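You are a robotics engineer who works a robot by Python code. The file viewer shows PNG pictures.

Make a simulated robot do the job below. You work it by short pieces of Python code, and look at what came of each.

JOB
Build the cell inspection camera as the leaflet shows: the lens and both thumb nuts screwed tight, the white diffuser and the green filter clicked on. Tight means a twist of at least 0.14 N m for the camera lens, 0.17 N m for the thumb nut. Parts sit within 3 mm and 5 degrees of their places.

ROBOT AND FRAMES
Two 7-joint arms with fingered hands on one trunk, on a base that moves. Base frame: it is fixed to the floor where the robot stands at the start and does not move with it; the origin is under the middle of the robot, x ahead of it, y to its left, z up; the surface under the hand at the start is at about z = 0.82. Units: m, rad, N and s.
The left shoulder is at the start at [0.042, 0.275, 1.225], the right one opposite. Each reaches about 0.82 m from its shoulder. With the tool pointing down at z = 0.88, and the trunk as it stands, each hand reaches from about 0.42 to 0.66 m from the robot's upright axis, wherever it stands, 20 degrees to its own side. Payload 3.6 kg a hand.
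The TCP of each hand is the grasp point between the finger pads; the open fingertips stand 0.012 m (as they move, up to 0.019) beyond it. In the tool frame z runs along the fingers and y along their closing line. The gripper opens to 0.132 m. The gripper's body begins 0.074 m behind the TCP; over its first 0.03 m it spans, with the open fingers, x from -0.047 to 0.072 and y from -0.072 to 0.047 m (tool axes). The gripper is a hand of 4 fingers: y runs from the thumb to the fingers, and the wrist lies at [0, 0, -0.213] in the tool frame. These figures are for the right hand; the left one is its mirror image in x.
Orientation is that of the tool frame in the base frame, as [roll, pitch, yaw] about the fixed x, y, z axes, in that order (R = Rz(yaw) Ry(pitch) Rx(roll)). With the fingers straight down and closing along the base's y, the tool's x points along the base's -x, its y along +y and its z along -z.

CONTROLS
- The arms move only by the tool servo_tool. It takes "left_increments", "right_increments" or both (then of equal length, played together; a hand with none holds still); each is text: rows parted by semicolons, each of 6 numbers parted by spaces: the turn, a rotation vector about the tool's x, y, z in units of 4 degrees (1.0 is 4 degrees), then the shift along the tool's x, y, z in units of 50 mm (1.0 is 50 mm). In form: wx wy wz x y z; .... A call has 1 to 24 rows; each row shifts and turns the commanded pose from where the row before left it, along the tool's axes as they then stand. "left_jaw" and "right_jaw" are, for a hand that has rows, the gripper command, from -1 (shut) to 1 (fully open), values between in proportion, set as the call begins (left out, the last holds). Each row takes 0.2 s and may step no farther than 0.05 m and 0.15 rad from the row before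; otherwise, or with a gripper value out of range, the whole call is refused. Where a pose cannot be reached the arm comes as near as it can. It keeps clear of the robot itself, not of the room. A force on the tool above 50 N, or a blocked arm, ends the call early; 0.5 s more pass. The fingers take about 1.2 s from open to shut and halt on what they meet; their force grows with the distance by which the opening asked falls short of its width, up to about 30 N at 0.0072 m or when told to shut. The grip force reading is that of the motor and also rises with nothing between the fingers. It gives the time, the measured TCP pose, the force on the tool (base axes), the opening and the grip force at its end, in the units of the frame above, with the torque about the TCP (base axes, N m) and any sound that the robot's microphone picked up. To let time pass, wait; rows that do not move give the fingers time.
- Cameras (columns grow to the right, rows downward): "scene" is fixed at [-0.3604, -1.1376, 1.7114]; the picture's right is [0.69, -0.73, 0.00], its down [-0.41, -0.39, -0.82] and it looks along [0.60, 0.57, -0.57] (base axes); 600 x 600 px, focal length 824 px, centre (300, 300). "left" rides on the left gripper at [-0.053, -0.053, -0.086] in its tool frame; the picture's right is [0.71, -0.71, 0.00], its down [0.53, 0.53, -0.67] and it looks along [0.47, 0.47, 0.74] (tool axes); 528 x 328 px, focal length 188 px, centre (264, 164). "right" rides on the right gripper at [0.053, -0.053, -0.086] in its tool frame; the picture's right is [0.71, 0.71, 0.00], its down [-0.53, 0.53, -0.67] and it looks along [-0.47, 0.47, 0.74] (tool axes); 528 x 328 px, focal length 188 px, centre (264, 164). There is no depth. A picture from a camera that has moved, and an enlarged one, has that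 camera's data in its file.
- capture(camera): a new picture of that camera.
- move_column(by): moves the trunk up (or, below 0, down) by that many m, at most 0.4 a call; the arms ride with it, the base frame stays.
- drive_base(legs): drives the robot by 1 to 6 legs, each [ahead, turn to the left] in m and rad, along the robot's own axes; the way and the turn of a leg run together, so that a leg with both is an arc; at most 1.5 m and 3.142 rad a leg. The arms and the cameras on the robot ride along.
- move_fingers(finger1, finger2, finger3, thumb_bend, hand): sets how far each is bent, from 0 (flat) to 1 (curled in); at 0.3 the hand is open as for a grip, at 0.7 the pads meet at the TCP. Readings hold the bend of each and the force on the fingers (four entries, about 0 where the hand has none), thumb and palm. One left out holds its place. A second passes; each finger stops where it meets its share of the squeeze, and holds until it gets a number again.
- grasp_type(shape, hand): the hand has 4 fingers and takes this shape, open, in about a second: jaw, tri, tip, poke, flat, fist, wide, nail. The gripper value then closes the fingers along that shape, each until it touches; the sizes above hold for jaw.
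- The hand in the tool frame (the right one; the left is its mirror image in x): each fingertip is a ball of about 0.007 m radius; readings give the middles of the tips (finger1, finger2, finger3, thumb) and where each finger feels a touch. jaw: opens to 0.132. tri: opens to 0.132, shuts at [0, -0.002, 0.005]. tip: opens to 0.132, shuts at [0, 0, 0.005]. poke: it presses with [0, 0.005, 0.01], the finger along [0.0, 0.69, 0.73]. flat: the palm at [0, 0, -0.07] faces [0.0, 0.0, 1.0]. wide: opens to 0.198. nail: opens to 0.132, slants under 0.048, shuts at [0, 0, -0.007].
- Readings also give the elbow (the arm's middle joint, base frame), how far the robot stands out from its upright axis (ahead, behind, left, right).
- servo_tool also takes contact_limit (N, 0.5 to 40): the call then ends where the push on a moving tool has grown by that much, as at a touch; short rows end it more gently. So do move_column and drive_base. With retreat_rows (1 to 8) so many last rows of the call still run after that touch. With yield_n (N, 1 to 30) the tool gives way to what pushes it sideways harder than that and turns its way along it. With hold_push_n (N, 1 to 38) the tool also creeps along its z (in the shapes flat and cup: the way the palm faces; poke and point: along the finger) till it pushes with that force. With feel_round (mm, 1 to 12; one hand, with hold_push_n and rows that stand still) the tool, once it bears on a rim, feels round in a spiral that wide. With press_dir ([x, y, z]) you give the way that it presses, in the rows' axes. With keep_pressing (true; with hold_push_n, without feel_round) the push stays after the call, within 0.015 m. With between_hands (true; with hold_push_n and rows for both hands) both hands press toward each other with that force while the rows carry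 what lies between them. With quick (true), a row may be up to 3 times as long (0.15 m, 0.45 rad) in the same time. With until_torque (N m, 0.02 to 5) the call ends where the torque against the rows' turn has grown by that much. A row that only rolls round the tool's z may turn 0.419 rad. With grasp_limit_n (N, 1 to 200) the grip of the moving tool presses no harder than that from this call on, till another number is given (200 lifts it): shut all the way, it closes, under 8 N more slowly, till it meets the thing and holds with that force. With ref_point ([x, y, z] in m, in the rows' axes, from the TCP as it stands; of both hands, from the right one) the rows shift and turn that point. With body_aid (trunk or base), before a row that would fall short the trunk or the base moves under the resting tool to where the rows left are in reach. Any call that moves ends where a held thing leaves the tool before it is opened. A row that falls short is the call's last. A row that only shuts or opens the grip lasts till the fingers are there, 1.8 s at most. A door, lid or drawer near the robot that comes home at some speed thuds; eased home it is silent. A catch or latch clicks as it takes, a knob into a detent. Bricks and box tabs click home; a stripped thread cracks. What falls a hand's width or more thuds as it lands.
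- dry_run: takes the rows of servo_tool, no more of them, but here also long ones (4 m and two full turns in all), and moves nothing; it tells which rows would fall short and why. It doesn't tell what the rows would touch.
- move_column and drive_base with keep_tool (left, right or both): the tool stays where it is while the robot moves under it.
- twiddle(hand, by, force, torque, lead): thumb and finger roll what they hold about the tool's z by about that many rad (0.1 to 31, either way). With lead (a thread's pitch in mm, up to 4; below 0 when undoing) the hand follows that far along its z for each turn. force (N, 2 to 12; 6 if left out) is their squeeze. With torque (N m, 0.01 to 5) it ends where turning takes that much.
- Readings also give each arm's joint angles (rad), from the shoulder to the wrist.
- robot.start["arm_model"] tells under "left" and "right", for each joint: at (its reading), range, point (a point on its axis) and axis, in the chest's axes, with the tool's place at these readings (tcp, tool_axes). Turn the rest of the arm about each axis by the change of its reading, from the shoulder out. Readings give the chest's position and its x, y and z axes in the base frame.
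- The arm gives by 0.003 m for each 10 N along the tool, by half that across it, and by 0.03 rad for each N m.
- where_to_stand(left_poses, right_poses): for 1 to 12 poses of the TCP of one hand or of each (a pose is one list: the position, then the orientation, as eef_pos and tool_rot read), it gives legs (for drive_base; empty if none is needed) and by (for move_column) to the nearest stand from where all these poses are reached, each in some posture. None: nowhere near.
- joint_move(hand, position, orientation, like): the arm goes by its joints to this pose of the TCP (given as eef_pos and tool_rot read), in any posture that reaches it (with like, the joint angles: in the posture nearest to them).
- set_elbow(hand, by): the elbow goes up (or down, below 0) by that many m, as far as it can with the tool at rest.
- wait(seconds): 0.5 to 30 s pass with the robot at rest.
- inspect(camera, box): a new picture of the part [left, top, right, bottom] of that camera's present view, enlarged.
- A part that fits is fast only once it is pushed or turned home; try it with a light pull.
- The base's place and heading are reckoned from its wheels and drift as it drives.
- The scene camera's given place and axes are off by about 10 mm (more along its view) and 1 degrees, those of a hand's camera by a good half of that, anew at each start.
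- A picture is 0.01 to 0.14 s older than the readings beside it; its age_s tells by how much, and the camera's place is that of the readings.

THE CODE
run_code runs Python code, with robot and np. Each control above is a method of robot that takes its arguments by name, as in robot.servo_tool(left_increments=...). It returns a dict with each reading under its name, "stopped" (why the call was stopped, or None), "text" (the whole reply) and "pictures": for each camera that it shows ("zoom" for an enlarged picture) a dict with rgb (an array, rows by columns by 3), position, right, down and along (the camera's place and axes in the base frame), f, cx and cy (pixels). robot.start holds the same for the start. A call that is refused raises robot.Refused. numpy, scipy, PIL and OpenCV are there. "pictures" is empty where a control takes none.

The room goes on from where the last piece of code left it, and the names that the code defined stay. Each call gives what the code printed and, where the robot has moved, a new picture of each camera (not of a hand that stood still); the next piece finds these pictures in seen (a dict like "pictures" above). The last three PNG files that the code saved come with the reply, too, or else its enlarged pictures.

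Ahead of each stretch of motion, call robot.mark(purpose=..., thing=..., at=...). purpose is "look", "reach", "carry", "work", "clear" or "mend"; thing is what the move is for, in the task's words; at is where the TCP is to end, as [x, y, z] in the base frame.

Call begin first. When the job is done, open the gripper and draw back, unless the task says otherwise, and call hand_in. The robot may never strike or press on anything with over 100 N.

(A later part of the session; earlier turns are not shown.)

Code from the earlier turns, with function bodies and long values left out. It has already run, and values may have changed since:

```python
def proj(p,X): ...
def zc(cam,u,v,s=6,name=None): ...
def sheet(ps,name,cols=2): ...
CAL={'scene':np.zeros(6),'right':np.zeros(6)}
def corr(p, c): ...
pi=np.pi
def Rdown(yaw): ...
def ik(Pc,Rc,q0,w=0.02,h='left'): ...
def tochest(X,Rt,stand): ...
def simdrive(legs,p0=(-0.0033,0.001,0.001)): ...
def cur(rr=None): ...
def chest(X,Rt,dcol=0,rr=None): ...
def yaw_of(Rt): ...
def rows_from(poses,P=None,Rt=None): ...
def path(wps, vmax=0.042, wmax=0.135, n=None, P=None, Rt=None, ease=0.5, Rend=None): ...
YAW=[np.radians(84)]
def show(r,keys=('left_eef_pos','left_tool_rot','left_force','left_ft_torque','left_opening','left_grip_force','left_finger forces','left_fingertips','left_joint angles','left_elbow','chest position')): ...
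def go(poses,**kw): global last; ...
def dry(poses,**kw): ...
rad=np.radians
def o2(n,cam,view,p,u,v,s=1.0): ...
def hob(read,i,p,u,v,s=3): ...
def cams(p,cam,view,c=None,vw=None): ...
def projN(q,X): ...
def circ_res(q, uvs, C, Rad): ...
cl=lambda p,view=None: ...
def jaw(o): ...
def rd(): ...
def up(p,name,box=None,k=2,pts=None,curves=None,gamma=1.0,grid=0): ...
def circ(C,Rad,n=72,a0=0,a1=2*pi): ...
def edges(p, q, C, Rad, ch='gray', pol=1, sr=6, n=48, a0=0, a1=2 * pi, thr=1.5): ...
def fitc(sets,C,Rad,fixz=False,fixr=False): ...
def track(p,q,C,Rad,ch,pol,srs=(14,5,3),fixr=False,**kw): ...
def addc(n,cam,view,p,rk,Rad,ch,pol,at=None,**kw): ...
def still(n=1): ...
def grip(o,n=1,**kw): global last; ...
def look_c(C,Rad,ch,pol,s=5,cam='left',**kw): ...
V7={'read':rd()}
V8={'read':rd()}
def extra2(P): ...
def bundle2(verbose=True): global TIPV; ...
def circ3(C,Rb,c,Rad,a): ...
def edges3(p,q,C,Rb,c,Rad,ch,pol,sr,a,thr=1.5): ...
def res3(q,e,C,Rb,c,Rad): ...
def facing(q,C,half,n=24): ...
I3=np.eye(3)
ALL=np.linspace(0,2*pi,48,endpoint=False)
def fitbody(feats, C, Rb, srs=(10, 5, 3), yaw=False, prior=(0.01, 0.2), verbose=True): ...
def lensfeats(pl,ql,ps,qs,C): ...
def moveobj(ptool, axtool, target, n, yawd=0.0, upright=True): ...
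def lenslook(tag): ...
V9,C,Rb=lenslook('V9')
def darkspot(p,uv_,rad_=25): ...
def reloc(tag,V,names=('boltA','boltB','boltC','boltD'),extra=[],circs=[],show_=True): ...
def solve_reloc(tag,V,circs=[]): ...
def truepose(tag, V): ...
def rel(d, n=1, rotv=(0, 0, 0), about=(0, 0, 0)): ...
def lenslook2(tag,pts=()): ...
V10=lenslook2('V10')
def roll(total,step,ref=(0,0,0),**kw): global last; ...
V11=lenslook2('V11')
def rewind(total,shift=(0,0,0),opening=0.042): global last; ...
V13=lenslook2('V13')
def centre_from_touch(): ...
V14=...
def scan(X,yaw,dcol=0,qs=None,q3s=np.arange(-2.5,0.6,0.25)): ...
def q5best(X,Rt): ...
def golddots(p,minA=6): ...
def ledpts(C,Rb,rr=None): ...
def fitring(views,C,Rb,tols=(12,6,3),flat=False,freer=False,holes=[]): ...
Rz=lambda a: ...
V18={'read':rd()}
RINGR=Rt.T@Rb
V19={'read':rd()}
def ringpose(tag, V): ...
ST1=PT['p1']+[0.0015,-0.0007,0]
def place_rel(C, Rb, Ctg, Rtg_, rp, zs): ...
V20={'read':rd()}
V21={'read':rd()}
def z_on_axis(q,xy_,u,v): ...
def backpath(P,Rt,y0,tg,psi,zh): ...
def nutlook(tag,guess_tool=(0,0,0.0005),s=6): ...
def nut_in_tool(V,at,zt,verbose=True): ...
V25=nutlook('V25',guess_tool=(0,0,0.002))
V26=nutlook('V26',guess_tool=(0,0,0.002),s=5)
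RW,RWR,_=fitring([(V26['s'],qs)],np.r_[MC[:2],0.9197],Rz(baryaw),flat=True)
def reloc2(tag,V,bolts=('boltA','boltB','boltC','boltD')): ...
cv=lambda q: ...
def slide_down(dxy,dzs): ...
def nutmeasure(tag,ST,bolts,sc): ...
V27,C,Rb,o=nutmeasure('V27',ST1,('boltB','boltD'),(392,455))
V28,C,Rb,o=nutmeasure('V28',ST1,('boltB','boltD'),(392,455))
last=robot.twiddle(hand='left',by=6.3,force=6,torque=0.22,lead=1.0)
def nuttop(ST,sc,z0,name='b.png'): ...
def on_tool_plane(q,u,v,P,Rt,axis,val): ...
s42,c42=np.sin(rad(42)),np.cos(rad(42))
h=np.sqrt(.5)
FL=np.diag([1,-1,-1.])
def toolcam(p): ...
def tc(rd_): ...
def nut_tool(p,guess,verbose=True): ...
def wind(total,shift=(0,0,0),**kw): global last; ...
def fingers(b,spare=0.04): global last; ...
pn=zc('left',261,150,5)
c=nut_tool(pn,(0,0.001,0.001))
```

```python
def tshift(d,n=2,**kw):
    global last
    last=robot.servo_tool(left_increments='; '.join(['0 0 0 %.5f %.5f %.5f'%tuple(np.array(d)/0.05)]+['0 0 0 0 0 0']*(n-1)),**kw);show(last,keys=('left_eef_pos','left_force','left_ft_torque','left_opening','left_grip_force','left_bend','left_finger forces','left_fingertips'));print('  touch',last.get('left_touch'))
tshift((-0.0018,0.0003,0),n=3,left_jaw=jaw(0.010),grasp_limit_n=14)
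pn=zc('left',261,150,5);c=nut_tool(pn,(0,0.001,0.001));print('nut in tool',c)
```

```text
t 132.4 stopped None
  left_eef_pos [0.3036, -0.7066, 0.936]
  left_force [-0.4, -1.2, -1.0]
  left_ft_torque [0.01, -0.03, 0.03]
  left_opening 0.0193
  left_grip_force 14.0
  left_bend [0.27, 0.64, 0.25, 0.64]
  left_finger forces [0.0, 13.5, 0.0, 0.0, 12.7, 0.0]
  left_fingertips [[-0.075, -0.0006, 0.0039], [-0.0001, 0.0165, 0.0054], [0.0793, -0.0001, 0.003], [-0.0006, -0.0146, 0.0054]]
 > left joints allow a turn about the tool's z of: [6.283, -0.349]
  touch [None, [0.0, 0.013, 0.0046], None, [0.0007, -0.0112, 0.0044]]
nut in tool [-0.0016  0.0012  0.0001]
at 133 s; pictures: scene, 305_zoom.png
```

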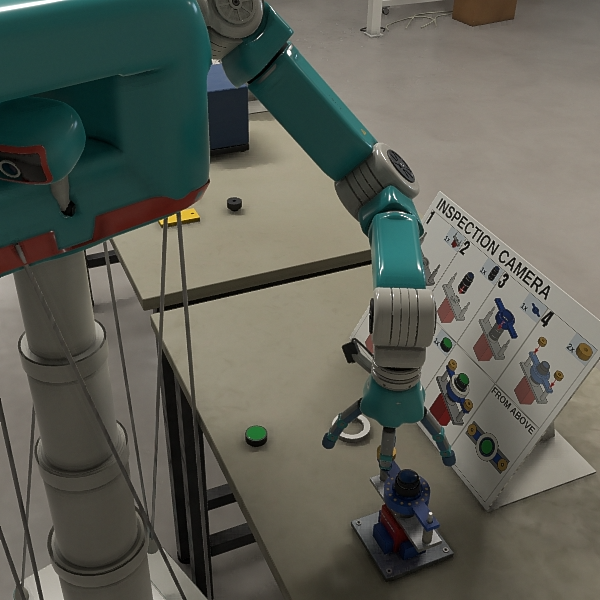

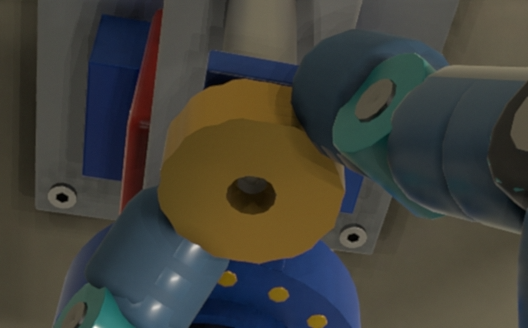

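```python
def spare(b=0.03):
    global last
    last=robot.move_fingers(finger1=b,finger3=b,hand='left')
    show(last,keys=('left_eef_pos','left_force','left_ft_torque','left_opening','left_grip_force','left_bend','left_finger forces','left_fingertips'));print('  touch',last.get('left_touch'))
spare()
pn=zc('left',261,150,5);c=nut_tool(pn,(0,0.001,0.001));print('nut in tool',c)
```

```text
t 133.5 stopped None
  left_eef_pos [0.3059, -0.7051, 0.9361]
  left_force [0.0, -1.3, -2.5]
  left_ft_torque [-0.01, 0.05, 0.03]
  left_opening 0.0819
  left_grip_force 13.0
  left_bend [0.07, 0.64, 0.06, 0.64]
  left_finger forces [0.0, 13.2, 0.1, 0.0, 12.2, 0.1]
  left_fingertips [[-0.0947, 0.0001, -0.0089], [-0.0001, 0.0165, 0.0054], [0.0951, -0.0006, -0.009], [-0.0006, -0.0146, 0.0054]]
  touch [None, [0.0001, 0.0125, 0.0054], None, [-0.0002, -0.0111, 0.0054]]
nut in tool [-0.0016  0.0011  0.0001]
at 134 s; pictures: scene, left, 308_zoom.png
```

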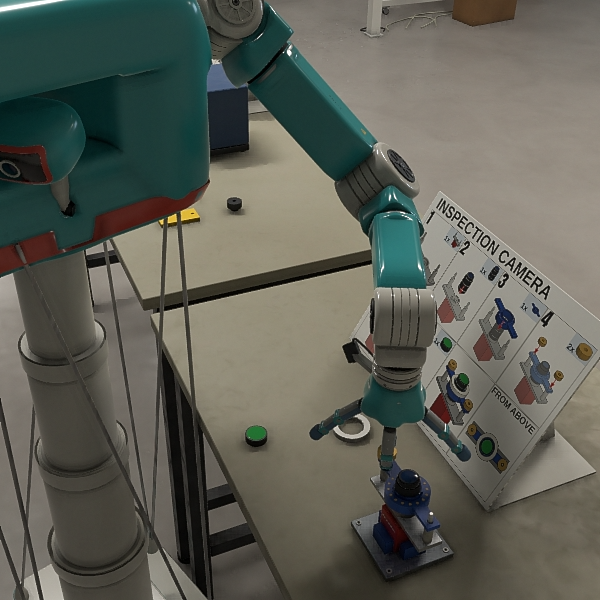

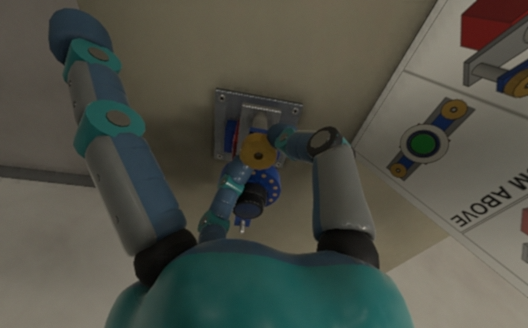

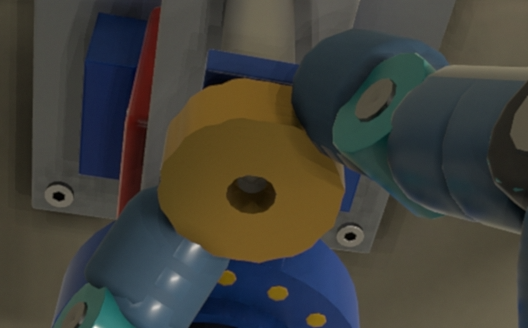

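```python
roll(YAW[0]-rad(8),0.3,ref=(-0.0016,0.0010,0),hold_push_n=1.5,until_torque=0.11)
X=nuttop(ST1,(392,455),0.9347)
pn=zc('left',261,150,5);c=nut_tool(pn,(-0.001,0.001,0.001));print('nut in tool',c)
```

```text
t 137.6 stopped None
  left_eef_pos [0.3041, -0.7041, 0.9332]
  left_tool_rot [3.134, -0.002, 0.135]
  left_force [0.8, -0.9, 1.4]
  left_ft_torque [-0.04, -0.02, 0.02]
  left_opening 0.0852
  left_grip_force 13.9
  left_finger forces [0.1, 14.6, 0.0, 0.0, 13.4, 0.0]
  left_fingertips [[-0.0977, 0.0005, -0.0108], [-0.0001, 0.0165, 0.0054], [0.0945, 0.0004, -0.0094], [-0.0006, -0.0146, 0.0054]]
  left_joint angles [1.058, 0.761, -1.546, 1.51, -1.88, 1.08, -1.854]
  left_elbow [0.5214, -0.5727, 1.2904]
  chest position [0.1253, -0.2367, 1.3829]
 > left joints allow a turn about the tool's z of: [1.222, -5.411]
  turned 5.154 touch [None, [0.0007, 0.0133, 0.0053], None, [0.0003, -0.0114, 0.005]]
nut top [ 0.3061 -0.7078  0.9366] r 0.00423 rms 0.6 22
nut in tool [-0.0016  0.0008 -0.0011]
at 138 s; pictures: scene, left, b.png
```

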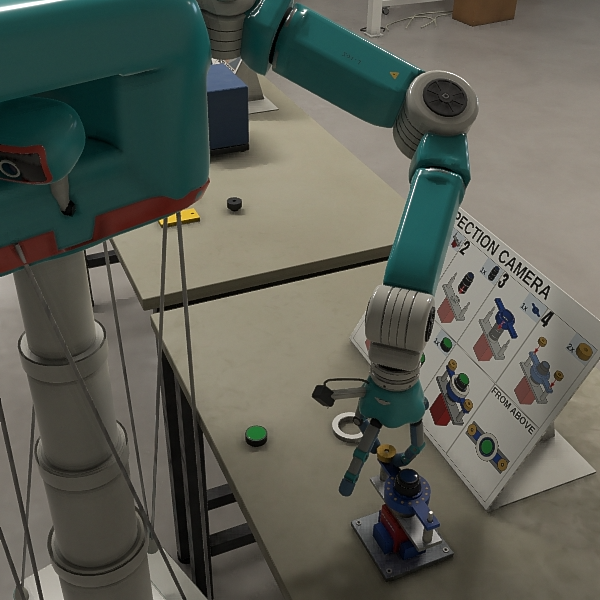

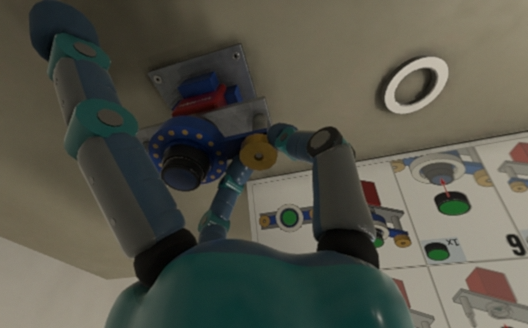

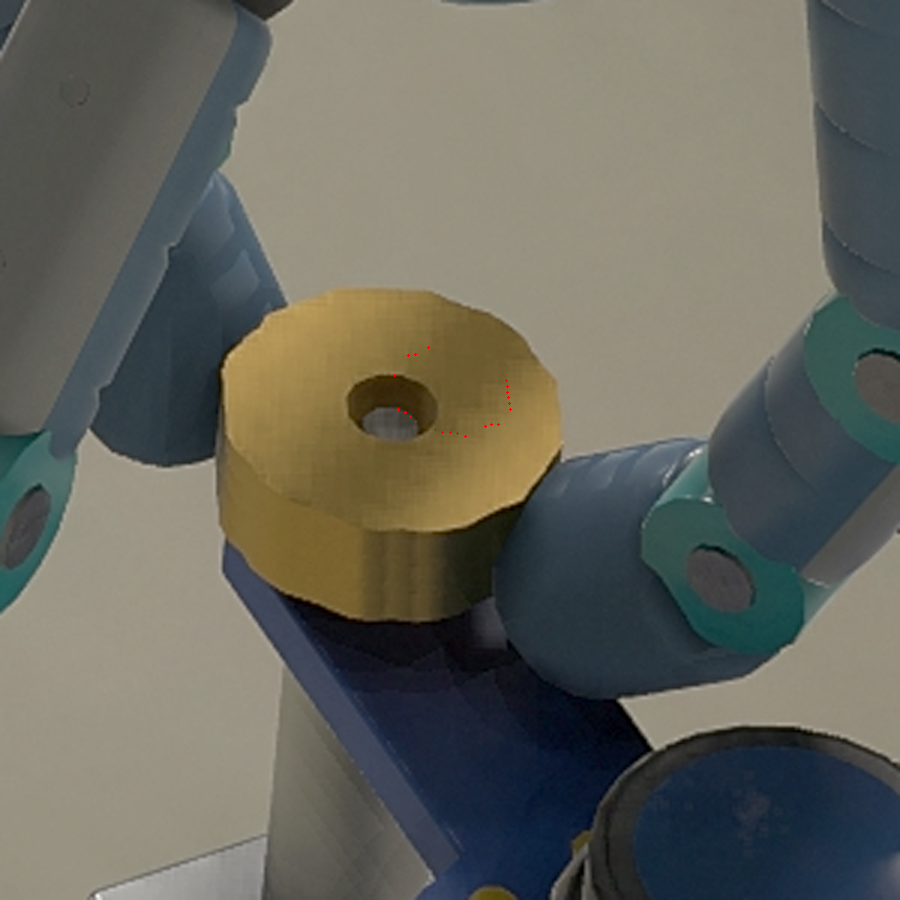

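```python
def nutstroke(c,hi,lo,dz=0.0,limit=14):
    global last
    n=int(np.ceil((rad(hi)-YAW[0])/0.41));w=-(rad(hi)-YAW[0])/n/np.radians(4)
    y0=yaw_of(cur()[1]);q7=last['left_joint angles'][6]
    rows=['0 0 0 0 0 0','0 0 0 %.5f %.5f %.5f'%tuple(np.array([c[0],c[1],dz])/0.05)]+['0 0 %.5f 0 0 0'%w]*n
    last=robot.servo_tool(left_increments='; '.join(rows),left_jaw=jaw(0.033))
    dq=last['left_joint angles'][6]-q7;dy=yaw_of(cur()[1])-y0;dy+=2*pi*np.round((dq-dy)/(2*pi));YAW[0]+=dy
    show(last,keys=('left_eef_pos','left_tool_rot','left_force','left_opening','left_finger forces','left_fingertips'))
    c=nut_tool(zc('left',261,150,5),(0,0,0));print('nut in tool (open)',c)
    if last['stopped']: return c
    dd=np.array([c[0],c[1],0]) if np.hypot(c[0],c[1])>0.0009 else np.zeros(3)
    tshift(dd,n=2,left_jaw=-1,grasp_limit_n=limit)
    spare()
    c=nut_tool(zc('left',261,150,5),(0,0.0005,0));print('nut in tool (held)',c)
    roll(YAW[0]-rad(lo),0.3,ref=(c[0],c[1],0),hold_push_n=1.5,until_torque=0.11)
    c=nut_tool(zc('left',261,150,5),c);print('nut in tool (after)',c)
    return c
c=nutstroke(c,300,8,dz=-0.0005)
up(zc('scene',392,460,6),'b.png',k=1.5,gamma=.7);
```

```text
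t 142.1 stopped None
  left_eef_pos [0.3024, -0.704, 0.9347]
  left_tool_rot [-3.138, -0.003, -1.045]
  left_force [0.1, 0.1, -0.7]
  left_opening 0.0342
  left_finger forces [0.0, 0.1, 0.0, 0.0, 0.1, 0.1]
  left_fingertips [[-0.0961, 0.0004, -0.0095], [0.0009, 0.0241, 0.0052], [0.0922, 0.0001, -0.0062], [0.0006, -0.0231, 0.0042]]
 > left joints allow a turn about the tool's z of: [6.283, -0.349]
nut in tool (open) [ 0.0011 -0.0001 -0.0014]
t 143.6 stopped None
  left_eef_pos [0.3031, -0.7056, 0.9322]
  left_force [1.6, 0.1, 1.0]
  left_ft_torque [-0.01, 0.0, 0.0]
  left_opening 0.0213
  left_grip_force 6.9
  left_bend [0.15, 0.65, 0.18, 0.64]
  left_finger forces [0.1, 10.3, 0.0, 0.1, 11.6, 0.1]
  left_fingertips [[-0.087, 0.0, -0.0036], [-0.0002, 0.0154, 0.0045], [0.0825, 0.0005, 0.0012], [-0.0003, -0.0163, 0.0048]]
 > left joints allow a turn about the tool's z of: [6.283, -0.349]
  touch [None, [-0.0012, 0.0134, 0.0044], None, [0.0016, -0.0119, 0.0053]]
t 144.6 stopped None
  left_eef_pos [0.303, -0.7057, 0.9324]
  left_force [1.2, 1.1, 1.2]
  left_ft_torque [0.0, 0.0, 0.03]
  left_opening 0.0859
  left_grip_force 6.6
  left_bend [0.0, 0.64, 0.14, 0.64]
  left_finger forces [0.0, 5.8, 0.1, 0.1, 6.9, 0.0]
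  left_fingertips [[-0.0977, 0.0004, -0.0108], [-0.0008, 0.0171, 0.0048], [0.0883, -0.0001, -0.0017], [0.0002, -0.0169, 0.005]]
  touch [None, [-0.0017, 0.0122, 0.0049], None, [0.0009, -0.012, 0.0053]]
nut in tool (held) [-0.     -0.     -0.0017]
t 149.0 stopped stopped in row 18 (left hand): the held thing left the tool; the commanded pose is now the measured one
  left_eef_pos [0.3064, -0.7052, 0.9317]
  left_tool_rot [3.135, -0.007, 0.176]
  left_force [0.4, 1.4, 0.2]
  left_ft_torque [0.02, -0.02, -0.04]
  left_opening 0.0891
  left_grip_force 5.5
  left_finger forces [0.0, 4.9, 0.0, 0.0, 5.6, 0.0]
  left_fingertips [[-0.1009, 0.0005, -0.0135], [-0.0008, 0.0171, 0.0048], [0.0872, 0.0002, -0.002], [0.0007, -0.0162, 0.0042]]
  left_joint angles [1.059, 0.757, -1.553, 1.494, -1.871, 1.079, -1.827]
  left_elbow [0.5201, -0.5743, 1.2897]
  chest position [0.1254, -0.2362, 1.3828]
 > left joints allow a turn about the tool's z of: [1.222, -5.411]
 > stopped in row 18 (left hand): the held thing left the tool; the commanded pose is now the measured one
  turned 5.06 touch [None, [-0.0012, 0.0126, 0.0071], None, [-0.002, -0.012, 0.0044]]
nut in tool (after) [-0.0039  0.0005 -0.0025]
at 149 s; pictures: scene, left, b.png
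```

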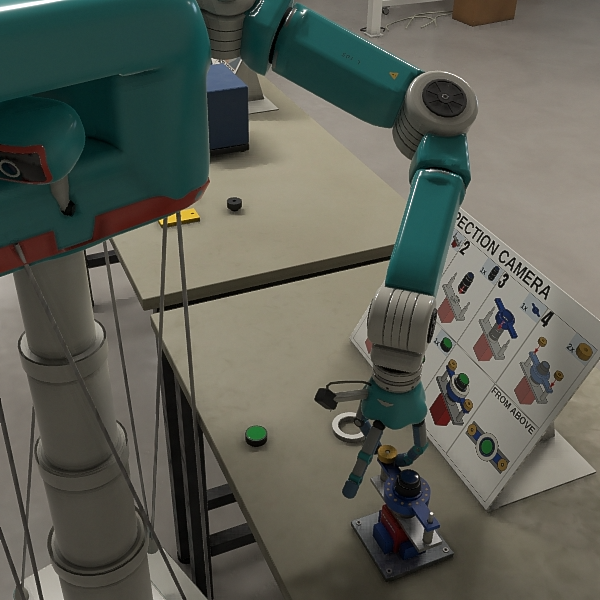

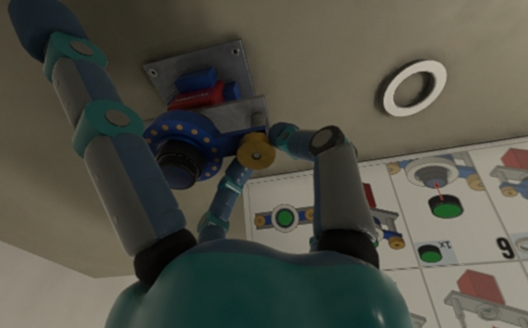

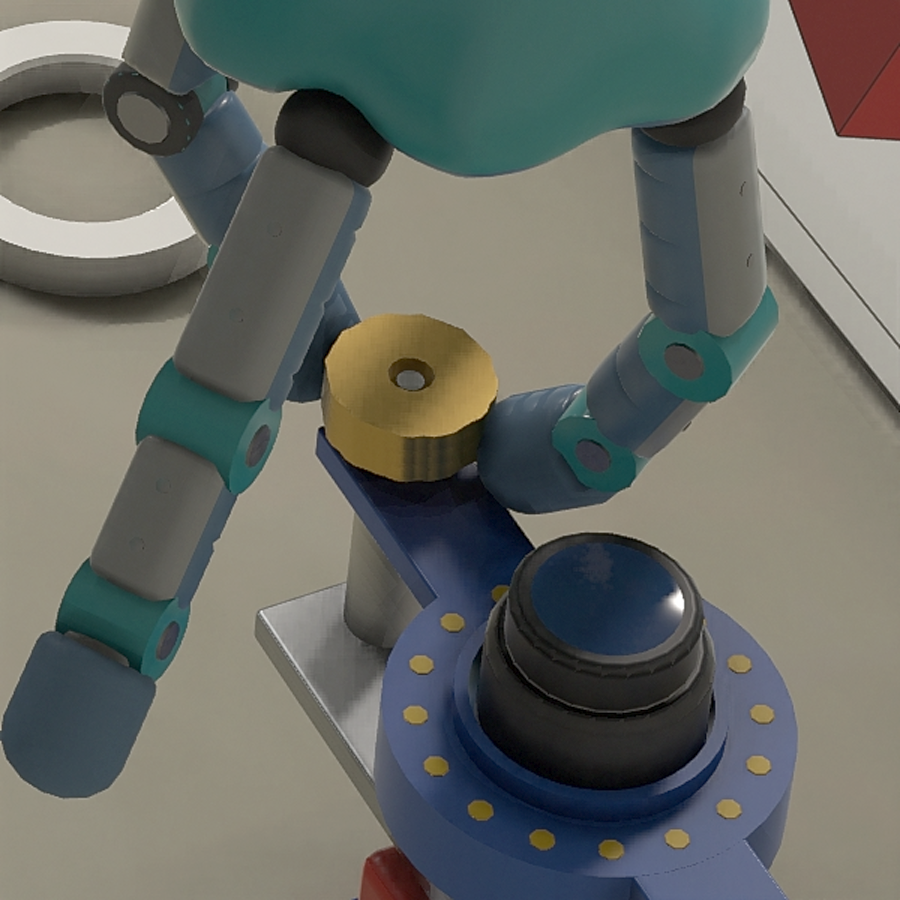

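```python
robot.mark(purpose="work",thing="thumb nut",at=[0.305,-0.706,0.9345])
def open_rewind(c,hi,dz,opening=0.034):
    global last
    n=int(np.ceil(abs(rad(hi)-YAW[0])/0.41));w=-(rad(hi)-YAW[0])/n/np.radians(4)
    y0=yaw_of(cur()[1]);q7=last['left_joint angles'][6]
    rows=['0 0 0 0 0 0','0 0 0 %.5f %.5f %.5f'%tuple(np.array([c[0],c[1],dz])/0.05)]+['0 0 %.5f 0 0 0'%w]*n
    last=robot.servo_tool(left_increments='; '.join(rows),left_jaw=jaw(opening))
    dq=last['left_joint angles'][6]-q7;dy=yaw_of(cur()[1])-y0;dy+=2*pi*np.round((dq-dy)/(2*pi));YAW[0]+=dy
    show(last,keys=('left_eef_pos','left_tool_rot','left_force','left_opening','left_finger forces','left_fingertips'))
    c=nut_tool(zc('left',261,150,5),(0,0,0.0005));print('nut in tool (open)',c);return c
c=open_rewind(c,298,-0.003)
```

```text
t 153.3 stopped None
  left_eef_pos [0.3024, -0.7061, 0.9327]
  left_tool_rot [-3.137, -0.003, -1.081]
  left_force [-0.6, 0.8, 0.3]
  left_opening 0.0341
  left_finger forces [0.0, 0.1, 0.1, 0.1, 0.1, 0.0]
  left_fingertips [[-0.096, 0.0, -0.0102], [0.0006, 0.0238, 0.0054], [0.0955, 0.0002, -0.0088], [0.0001, -0.0231, 0.0048]]
 > left joints allow a turn about the tool's z of: [6.109, -0.349]
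nut in tool (open) [ 0.0001 -0.0016 -0.0003]
at 153 s; pictures: scene, left, 324_zoom.png
```

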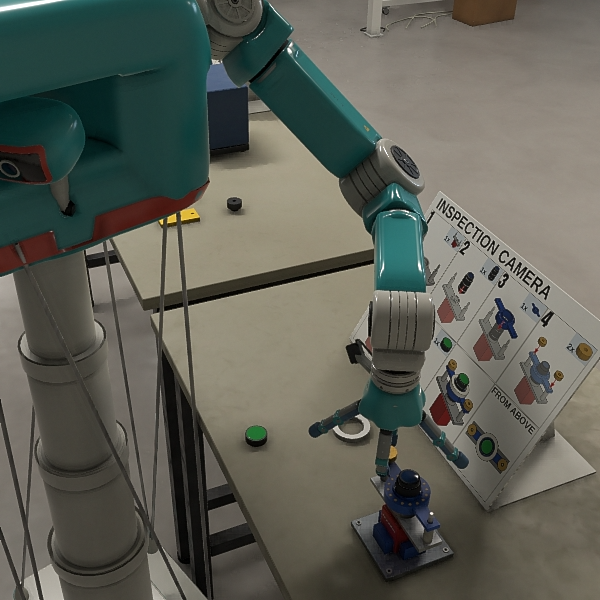

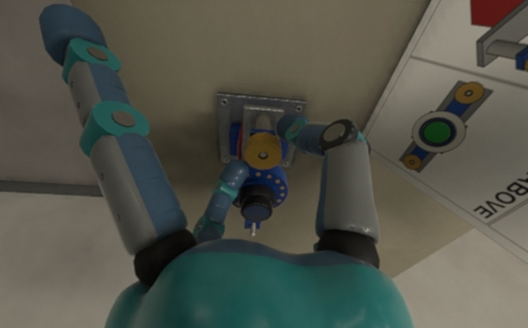

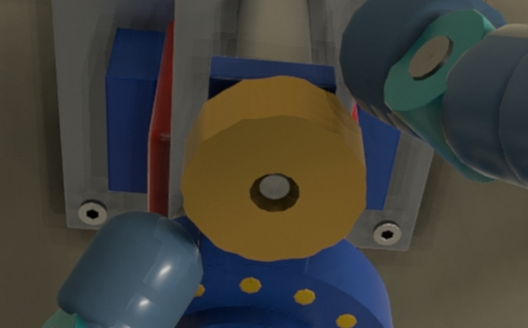

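```python
tshift((0.0001,-0.0021,-0.0007),n=5,left_jaw=-1,grasp_limit_n=22)
spare()
c=nut_tool(zc('left',261,150,5),(0,0.0005,0));print('nut in tool (held)',c)
```

```text
t 154.8 stopped None
  left_eef_pos [0.3047, -0.7043, 0.9336]
  left_force [-0.1, -0.1, -0.7]
  left_ft_torque [0.0, 0.03, -0.03]
  left_opening 0.0223
  left_grip_force 21.7
  left_bend [0.15, 0.64, 0.18, 0.64]
  left_finger forces [0.0, 19.6, 0.0, 0.1, 20.0, 0.1]
  left_fingertips [[-0.0879, -0.0004, -0.0023], [0.0005, 0.0172, 0.0042], [0.085, 0.0001, -0.001], [-0.0005, -0.0143, 0.0038]]
 > left joints allow a turn about the tool's z of: [6.283, -0.349]
  touch [None, [-0.0003, 0.0142, 0.0049], None, [0.0004, -0.0106, 0.0038]]
t 155.7 stopped None
  left_eef_pos [0.3047, -0.7043, 0.9337]
  left_force [-0.4, 0.5, -0.4]
  left_ft_torque [0.01, 0.02, -0.02]
  left_opening 0.0815
  left_grip_force 19.3
  left_bend [0.08, 0.64, 0.05, 0.64]
  left_finger forces [0.0, 19.6, 0.0, 0.0, 19.8, 0.0]
  left_fingertips [[-0.0941, 0.0009, -0.0084], [0.0005, 0.0172, 0.0042], [0.0966, 0.0004, -0.0102], [-0.0005, -0.0143, 0.0038]]
  touch [None, [0.0001, 0.0142, 0.0042], None, [0.0002, -0.0114, 0.0037]]
nut in tool (held) [-0.      0.0015 -0.0009]
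at 156 s; pictures: scene, left, 328_zoom.png
```

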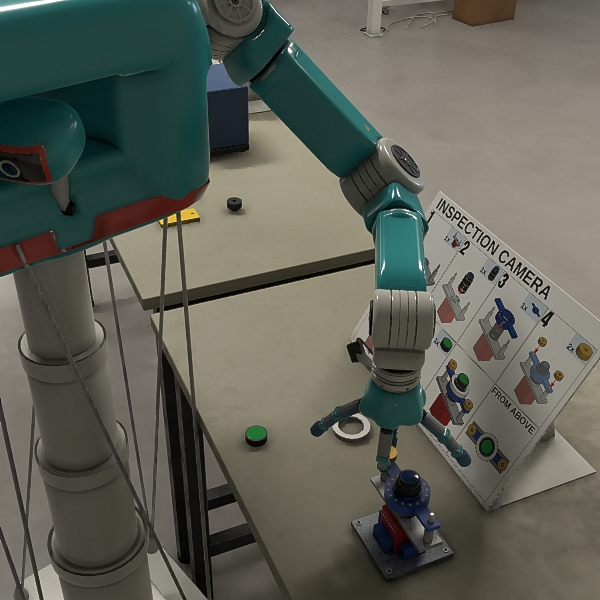

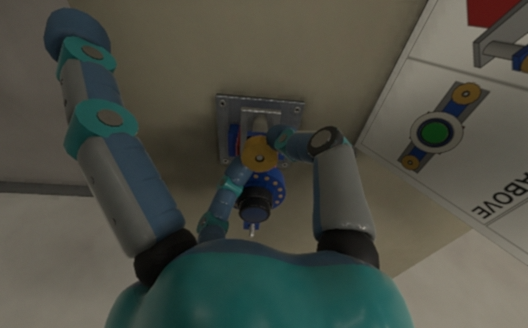

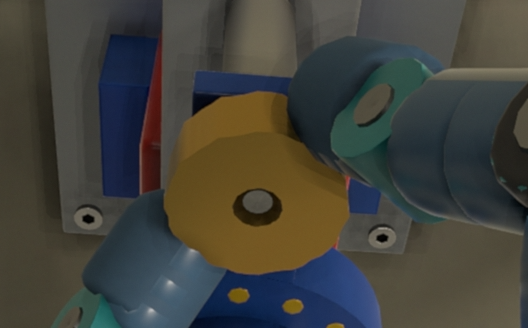

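```python
roll(4.8,0.2,ref=(0.0,0.0014,0),until_torque=0.11)
c=nut_tool(zc('left',261,150,5),c);print('nut in tool (after)',c)
up(zc('scene',392,460,6),'b.png',k=1.5,gamma=.7);
```

```text
t 160.9 stopped None
  left_eef_pos [0.304, -0.706, 0.933]
  left_tool_rot [3.134, -0.002, 0.396]
  left_force [-1.2, -2.2, 0.7]
  left_ft_torque [0.02, -0.03, 0.01]
  left_opening 0.0811
  left_grip_force 19.2
  left_finger forces [0.1, 19.9, 0.0, 0.0, 18.5, 0.0]
  left_fingertips [[-0.0941, 0.0009, -0.0084], [0.0005, 0.0172, 0.0042], [0.0966, 0.0004, -0.0102], [-0.0005, -0.0143, 0.0038]]
  left_joint angles [1.052, 0.754, -1.532, 1.501, -1.883, 1.096, -1.6]
  left_elbow [0.5173, -0.5737, 1.2911]
  chest position [0.1242, -0.2392, 1.3832]
 > left joints allow a turn about the tool's z of: [1.396, -5.236]
  turned 4.802 touch [None, [0.0005, 0.0146, 0.0034], None, [0.0002, -0.0109, 0.0043]]
nut in tool (after) [-0.0003  0.0017 -0.0002]
at 161 s; pictures: scene, left, b.png
```

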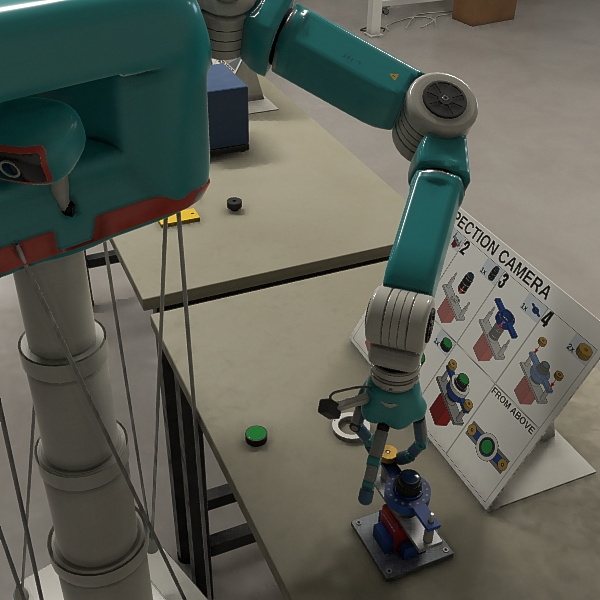

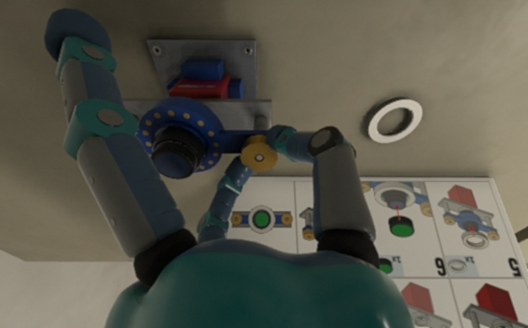

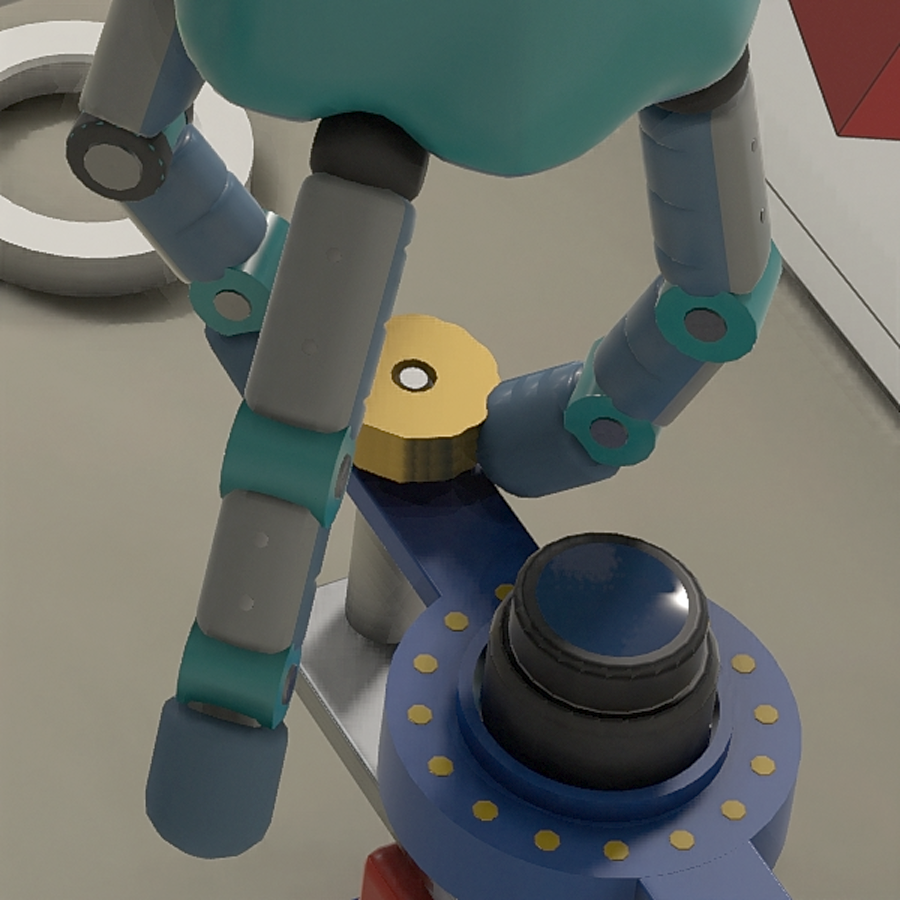

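```python
c=open_rewind((c[0],c[1]-0.0010),285,0.0)
dd=np.array([c[0],c[1]-0.001,min(0,c[2]-0.0003)]);print(dd)
tshift(dd,n=6,left_jaw=-1,grasp_limit_n=28)
spare()
c=nut_tool(zc('left',261,150,5),(0,0.001,0));print('nut in tool (held)',c)
if min(last['left_finger forces'][1],last['left_finger forces'][4])>15 and abs(c[0])<0.002:
    roll(4.3,0.18,ref=(c[0],c[1],0),until_torque=0.10)
    c=nut_tool(zc('left',261,150,5),c);print('nut in tool (after)',c)
up(zc('scene',392,460,6),'b.png',k=1.5,gamma=.7);
```

```text
t 165.0 stopped None
  left_eef_pos [0.3025, -0.7067, 0.9355]
  left_tool_rot [-3.137, -0.004, -1.317]
  left_force [-0.8, -0.6, -0.6]
  left_opening 0.0339
  left_finger forces [0.0, 0.0, 0.0, 0.1, 0.0, 0.0]
  left_fingertips [[-0.0962, -0.0003, -0.009], [-0.0003, 0.024, 0.0047], [0.096, -0.001, -0.0086], [0.0002, -0.0242, 0.005]]
 > left joints allow a turn about the tool's z of: [5.934, -0.698]
nut in tool (open) [ 0.0001 -0.0013  0.0014]
[ 0.0001 -0.0023  0.    ]
t 166.7 stopped None
  left_eef_pos [0.3058, -0.7061, 0.9345]
  left_force [-0.2, -0.8, 0.4]
  left_ft_torque [-0.03, 0.07, -0.03]
  left_opening 0.0202
  left_grip_force 27.8
  left_bend [0.19, 0.64, 0.18, 0.64]
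  left_finger forces [0.1, 27.1, 0.0, 0.1, 26.7, 0.0]
  left_fingertips [[-0.0836, -0.0001, -0.0003], [-0.0002, 0.016, 0.0051], [0.0845, -0.0005, 0.0004], [0.0008, -0.014, 0.0044]]
 > left joints allow a turn about the tool's z of: [5.934, -0.698]
  touch [None, [0.0003, 0.0124, 0.0045], None, [-0.0009, -0.0109, 0.0046]]
t 167.6 stopped None
  left_eef_pos [0.3058, -0.7061, 0.9346]
  left_force [0.0, 0.7, -0.2]
  left_ft_torque [-0.01, 0.03, 0.02]
  left_opening 0.0846
  left_grip_force 26.9
  left_bend [0.03, 0.64, 0.04, 0.64]
  left_finger forces [0.0, 27.0, 0.1, 0.0, 26.8, 0.0]
  left_fingertips [[-0.0984, 0.0001, -0.0103], [-0.0002, 0.016, 0.0051], [0.0971, -0.0002, -0.0107], [0.0008, -0.014, 0.0044]]
  touch [None, [0.0, 0.0137, 0.0047], None, [0.0001, -0.0112, 0.0035]]
nut in tool (held) [-0.0002  0.0012  0.0014]
t 172.8 stopped None
  left_eef_pos [0.3033, -0.7038, 0.9336]
  left_tool_rot [3.134, -0.002, 0.661]
  left_force [-1.0, -1.8, -0.4]
  left_ft_torque [-0.03, -0.03, 0.04]
  left_opening 0.0846
  left_grip_force 27.4
  left_finger forces [0.0, 27.5, 0.1, 0.0, 26.4, 0.0]
  left_fingertips [[-0.0984, 0.0001, -0.0103], [0.0002, 0.0167, 0.0055], [0.0971, 0.0002, -0.0109], [0.0008, -0.014, 0.0044]]
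  left_joint angles [1.033, 0.754, -1.503, 1.501, -1.897, 1.115, -1.34]
  left_elbow [0.5233, -0.569, 1.2878]
  chest position [0.1244, -0.2379, 1.3826]
 > left joints allow a turn about the tool's z of: [1.745, -4.887]
  turned 4.305 touch [None, [0.0, 0.0134, 0.0047], None, [0.0001, -0.0108, 0.0041]]
nut in tool (after) [-0.0005  0.0013  0.0014]
at 173 s; pictures: scene, left, b.png
```

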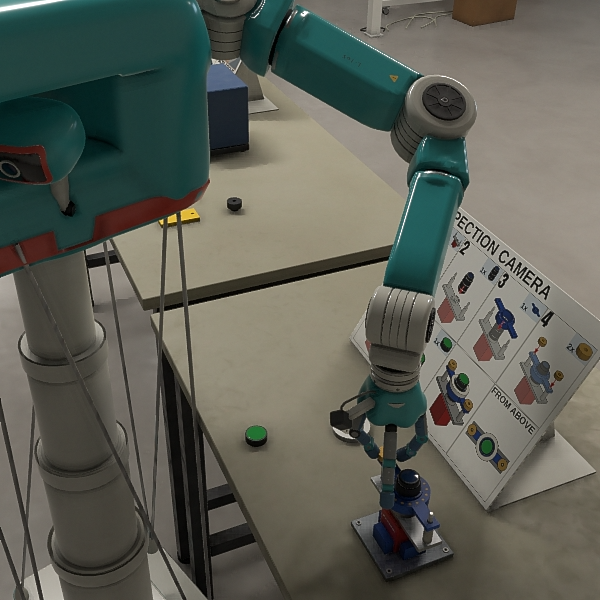

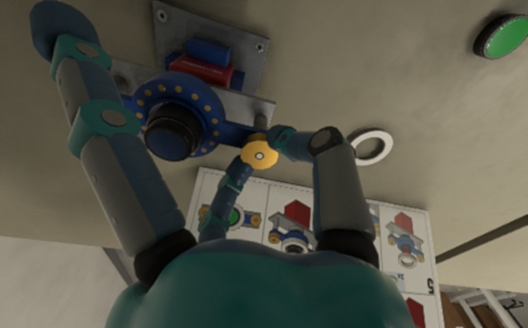

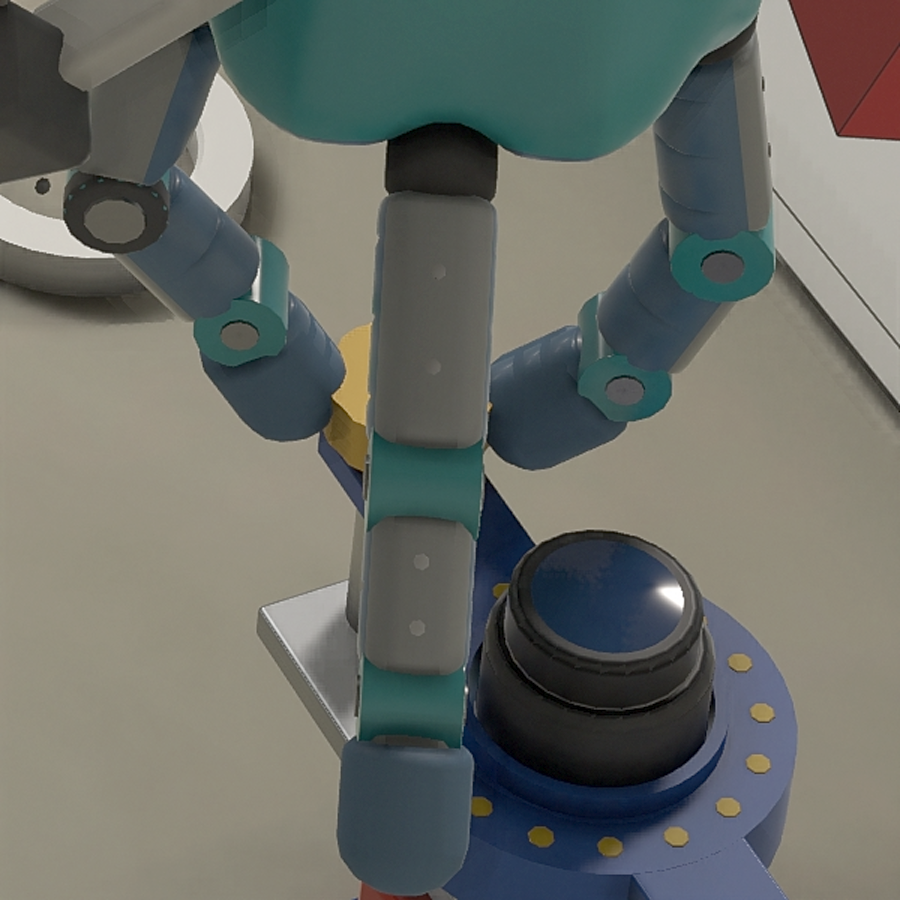

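```python
pn=zc('left',260,148,6);q=toolcam(pn)
e,Cs,Rr,rms=track(pn,q,FL@c,0.002,'gray',1,srs=(8,4,3),fixr=True);uvs=proj(q,Cs)
print('stud top',FL@z_on_axis(q,FL@c,*uvs),'nut top',c,rms,len(e))
pr=zc('left',185,115,3.5);qr=toolcam(pr);P,Rt=cur()
Cr,Rr_,_=fitring([(pr,qr)],FL@Rt.T@(RW-P),FL@Rt.T@RWR,tols=(25,10,4));Cr=FL@Cr;Rr_=FL@Rr_
print('nut top above LED plane mm',1000*(c-Cr)@Rr_[:,2])
up(pn,'a.png',k=2,gamma=.7,curves=[e]);up(pr,'b.png',k=2,gamma=.7);
```

```text
stud top [-0.0005  0.0013  0.0012] nut top [-0.0005  0.0013  0.0014] 0.29716841804709043 48
ring C [-0.0497 -0.0275 -0.0142] yaw 28.87 axis [ 0.0046 -0.0059  1.    ] r 0.02431 n [12] rms px 0.21
nut top above LED plane mm 12.852096462972412
at 173 s; pictures: a.png, b.png
```

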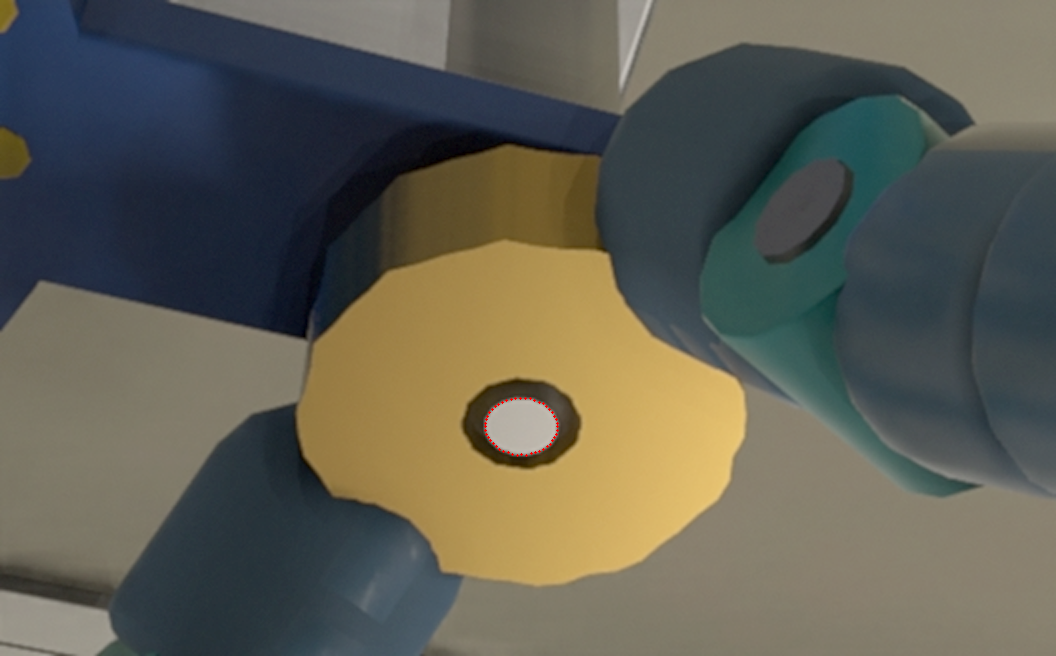

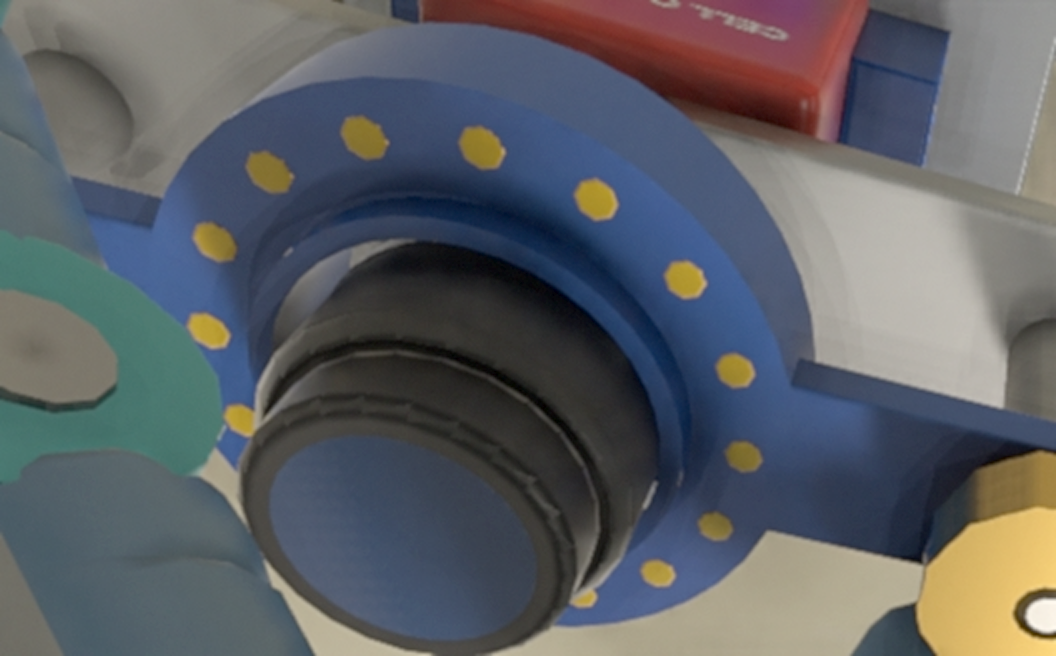

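```python
roll(0.57,0.08,ref=(-0.0004,0.0012,0),until_torque=0.12)
```

```text
t 174.7 stopped None
  left_eef_pos [0.3032, -0.7039, 0.9337]
  left_tool_rot [3.133, -0.005, 0.097]
  left_force [1.1, -0.5, -0.9]
  left_ft_torque [0.01, -0.03, 0.12]
  left_opening 0.0846
  left_grip_force 27.5
  left_finger forces [0.1, 28.2, 0.0, 0.0, 26.9, 0.0]
  left_fingertips [[-0.0984, 0.0001, -0.0103], [0.0002, 0.0167, 0.0055], [0.0971, 0.0002, -0.0109], [0.0008, -0.014, 0.0044]]
  left_joint angles [1.072, 0.756, -1.564, 1.503, -1.869, 1.077, -1.888]
  left_elbow [0.5173, -0.5755, 1.2917]
  chest position [0.1247, -0.2376, 1.3826]
 > left joints allow a turn about the tool's z of: [1.047, -5.585]
  turned 0.564 touch [None, [-0.0003, 0.0137, 0.0048], None, [-0.0001, -0.0115, 0.0041]]
at 175 s; pictures: scene, left
```

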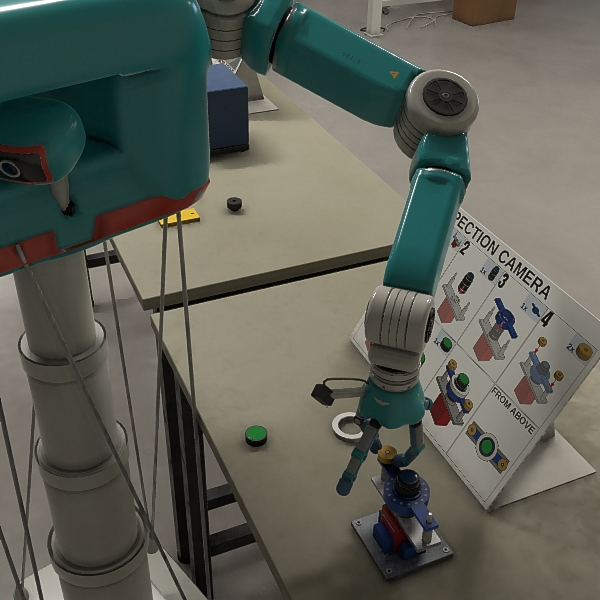

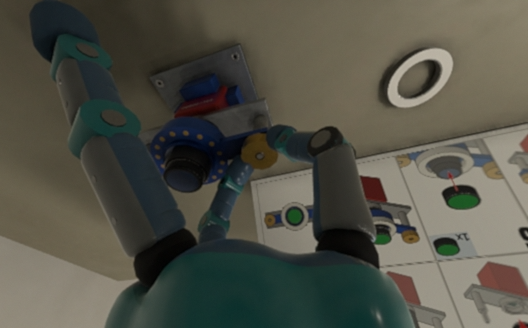

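```python
roll(0.15,0.03,ref=(-0.0004,0.0012,0))
```

```text
t 176.1 stopped None
  left_eef_pos [0.3047, -0.7052, 0.9337]
  left_tool_rot [3.133, -0.008, -0.05]
  left_force [0.1, -1.4, 0.6]
  left_ft_torque [0.04, 0.01, 0.16]
  left_opening 0.0846
  left_grip_force 27.9
  left_finger forces [0.1, 28.4, 0.0, 0.1, 27.2, 0.1]
  left_fingertips [[-0.0984, 0.0001, -0.0103], [0.0002, 0.0167, 0.0055], [0.0971, 0.0002, -0.0109], [0.0008, -0.014, 0.0044]]
  left_joint angles [1.08, 0.759, -1.578, 1.506, -1.864, 1.065, -2.032]
  left_elbow [0.5182, -0.5764, 1.2949]
  chest position [0.1246, -0.238, 1.3826]
 > left joints allow a turn about the tool's z of: [0.873, -5.585]
  turned 0.147 touch [None, [-0.0003, 0.0129, 0.0055], None, [-0.0002, -0.0106, 0.0037]]
at 176 s; pictures: scene, left
```

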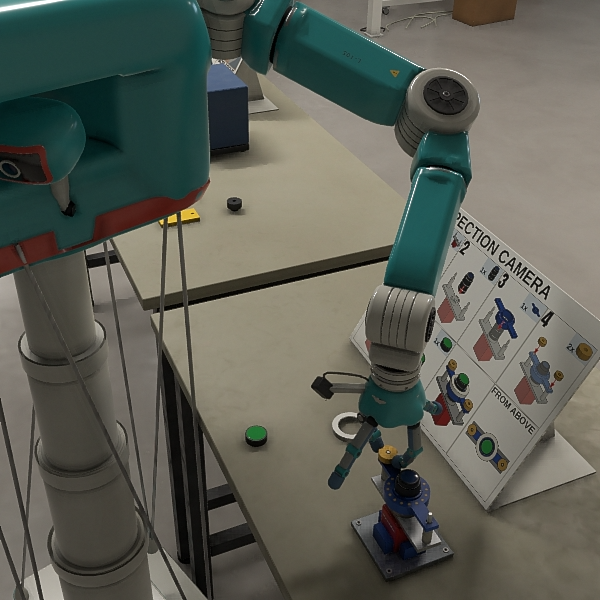

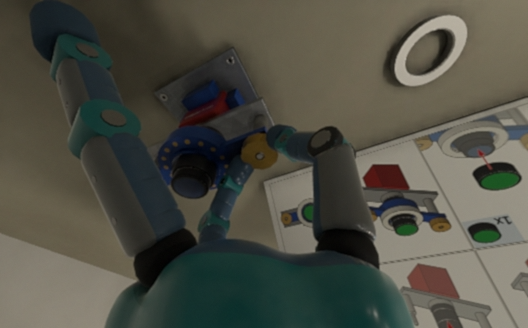

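```python
c=open_rewind((-0.0004,0.0003),210,0.0,opening=0.032)
dd=np.array([c[0],c[1]-0.001,np.clip(c[2]-0.0005,-0.001,0.001)]);print(dd)
tshift(dd,n=6,left_jaw=-1,grasp_limit_n=30)
c=nut_tool(zc('left',261,150,5),(0,0.001,0));print('nut in tool (held)',c)
pa_=zc('left',261,150,6);ra_=rd()
roll(0.35,0.05,ref=(c[0],c[1],0))
pb_=zc('left',261,150,6);sheet([up(pa_,None,k=1.4,gamma=.7),up(pb_,None,k=1.4,gamma=.7)],'a.png',1)
```

```text
t 179.8 stopped None
  left_eef_pos [0.3033, -0.7047, 0.9355]
  left_tool_rot [-3.135, 0.007, -2.628]
  left_force [0.5, 0.1, 0.0]
  left_opening 0.0292
  left_finger forces [0.1, 0.1, 0.0, 0.0, 0.1, 0.0]
  left_fingertips [[-0.0963, 0.0005, -0.0103], [-0.0003, 0.0219, 0.0058], [0.0961, 0.0005, -0.0088], [-0.0002, -0.022, 0.0051]]
 > left joints allow a turn about the tool's z of: [4.712, -1.92]
nut in tool (open) [-0.0004 -0.0022  0.0022]
[-0.0004 -0.0032  0.001 ]
t 182.1 stopped None
  left_eef_pos [0.3034, -0.7081, 0.9344]
  left_force [-0.5, -1.0, 0.0]
  left_ft_torque [0.04, 0.06, 0.07]
  left_opening 0.0194
  left_grip_force 30.2
  left_bend [0.27, 0.64, 0.18, 0.64]
  left_finger forces [0.0, 27.5, 0.0, 0.0, 28.4, 0.0]
  left_fingertips [[-0.0762, -0.0007, 0.0042], [0.0005, 0.0162, 0.0055], [0.0834, 0.0003, 0.0011], [0.0002, -0.0134, 0.0034]]
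 > left joints allow a turn about the tool's z of: [4.712, -1.92]
  touch [None, [-0.0002, 0.0132, 0.0052], None, [0.0006, -0.0111, 0.004]]
nut in tool (held) [0.0001 0.0011 0.0007]
t 183.9 stopped None
  left_eef_pos [0.3031, -0.7084, 0.9343]
  left_tool_rot [-3.139, 0.003, -2.978]
  left_force [0.4, -1.0, -0.3]
  left_ft_torque [-0.01, 0.03, 0.27]
  left_opening 0.0194
  left_grip_force 29.6
  left_finger forces [0.0, 30.0, 0.1, 0.1, 30.9, 0.1]
  left_fingertips [[-0.0762, -0.0007, 0.0042], [-0.0002, 0.0168, 0.0047], [0.0838, 0.0003, 0.0], [0.0002, -0.0134, 0.0034]]
  left_joint angles [0.812, 0.698, -1.148, 1.484, -2.086, 1.33, 1.183]
  left_elbow [0.5241, -0.5402, 1.2287]
  chest position [0.1246, -0.2379, 1.3826]
 > left joints allow a turn about the tool's z of: [4.363, -2.269]
  turned 0.348 touch [None, [-0.0013, 0.0132, 0.0046], None, [0.0007, -0.0104, 0.0036]]
at 184 s; pictures: scene, left, a.png
```

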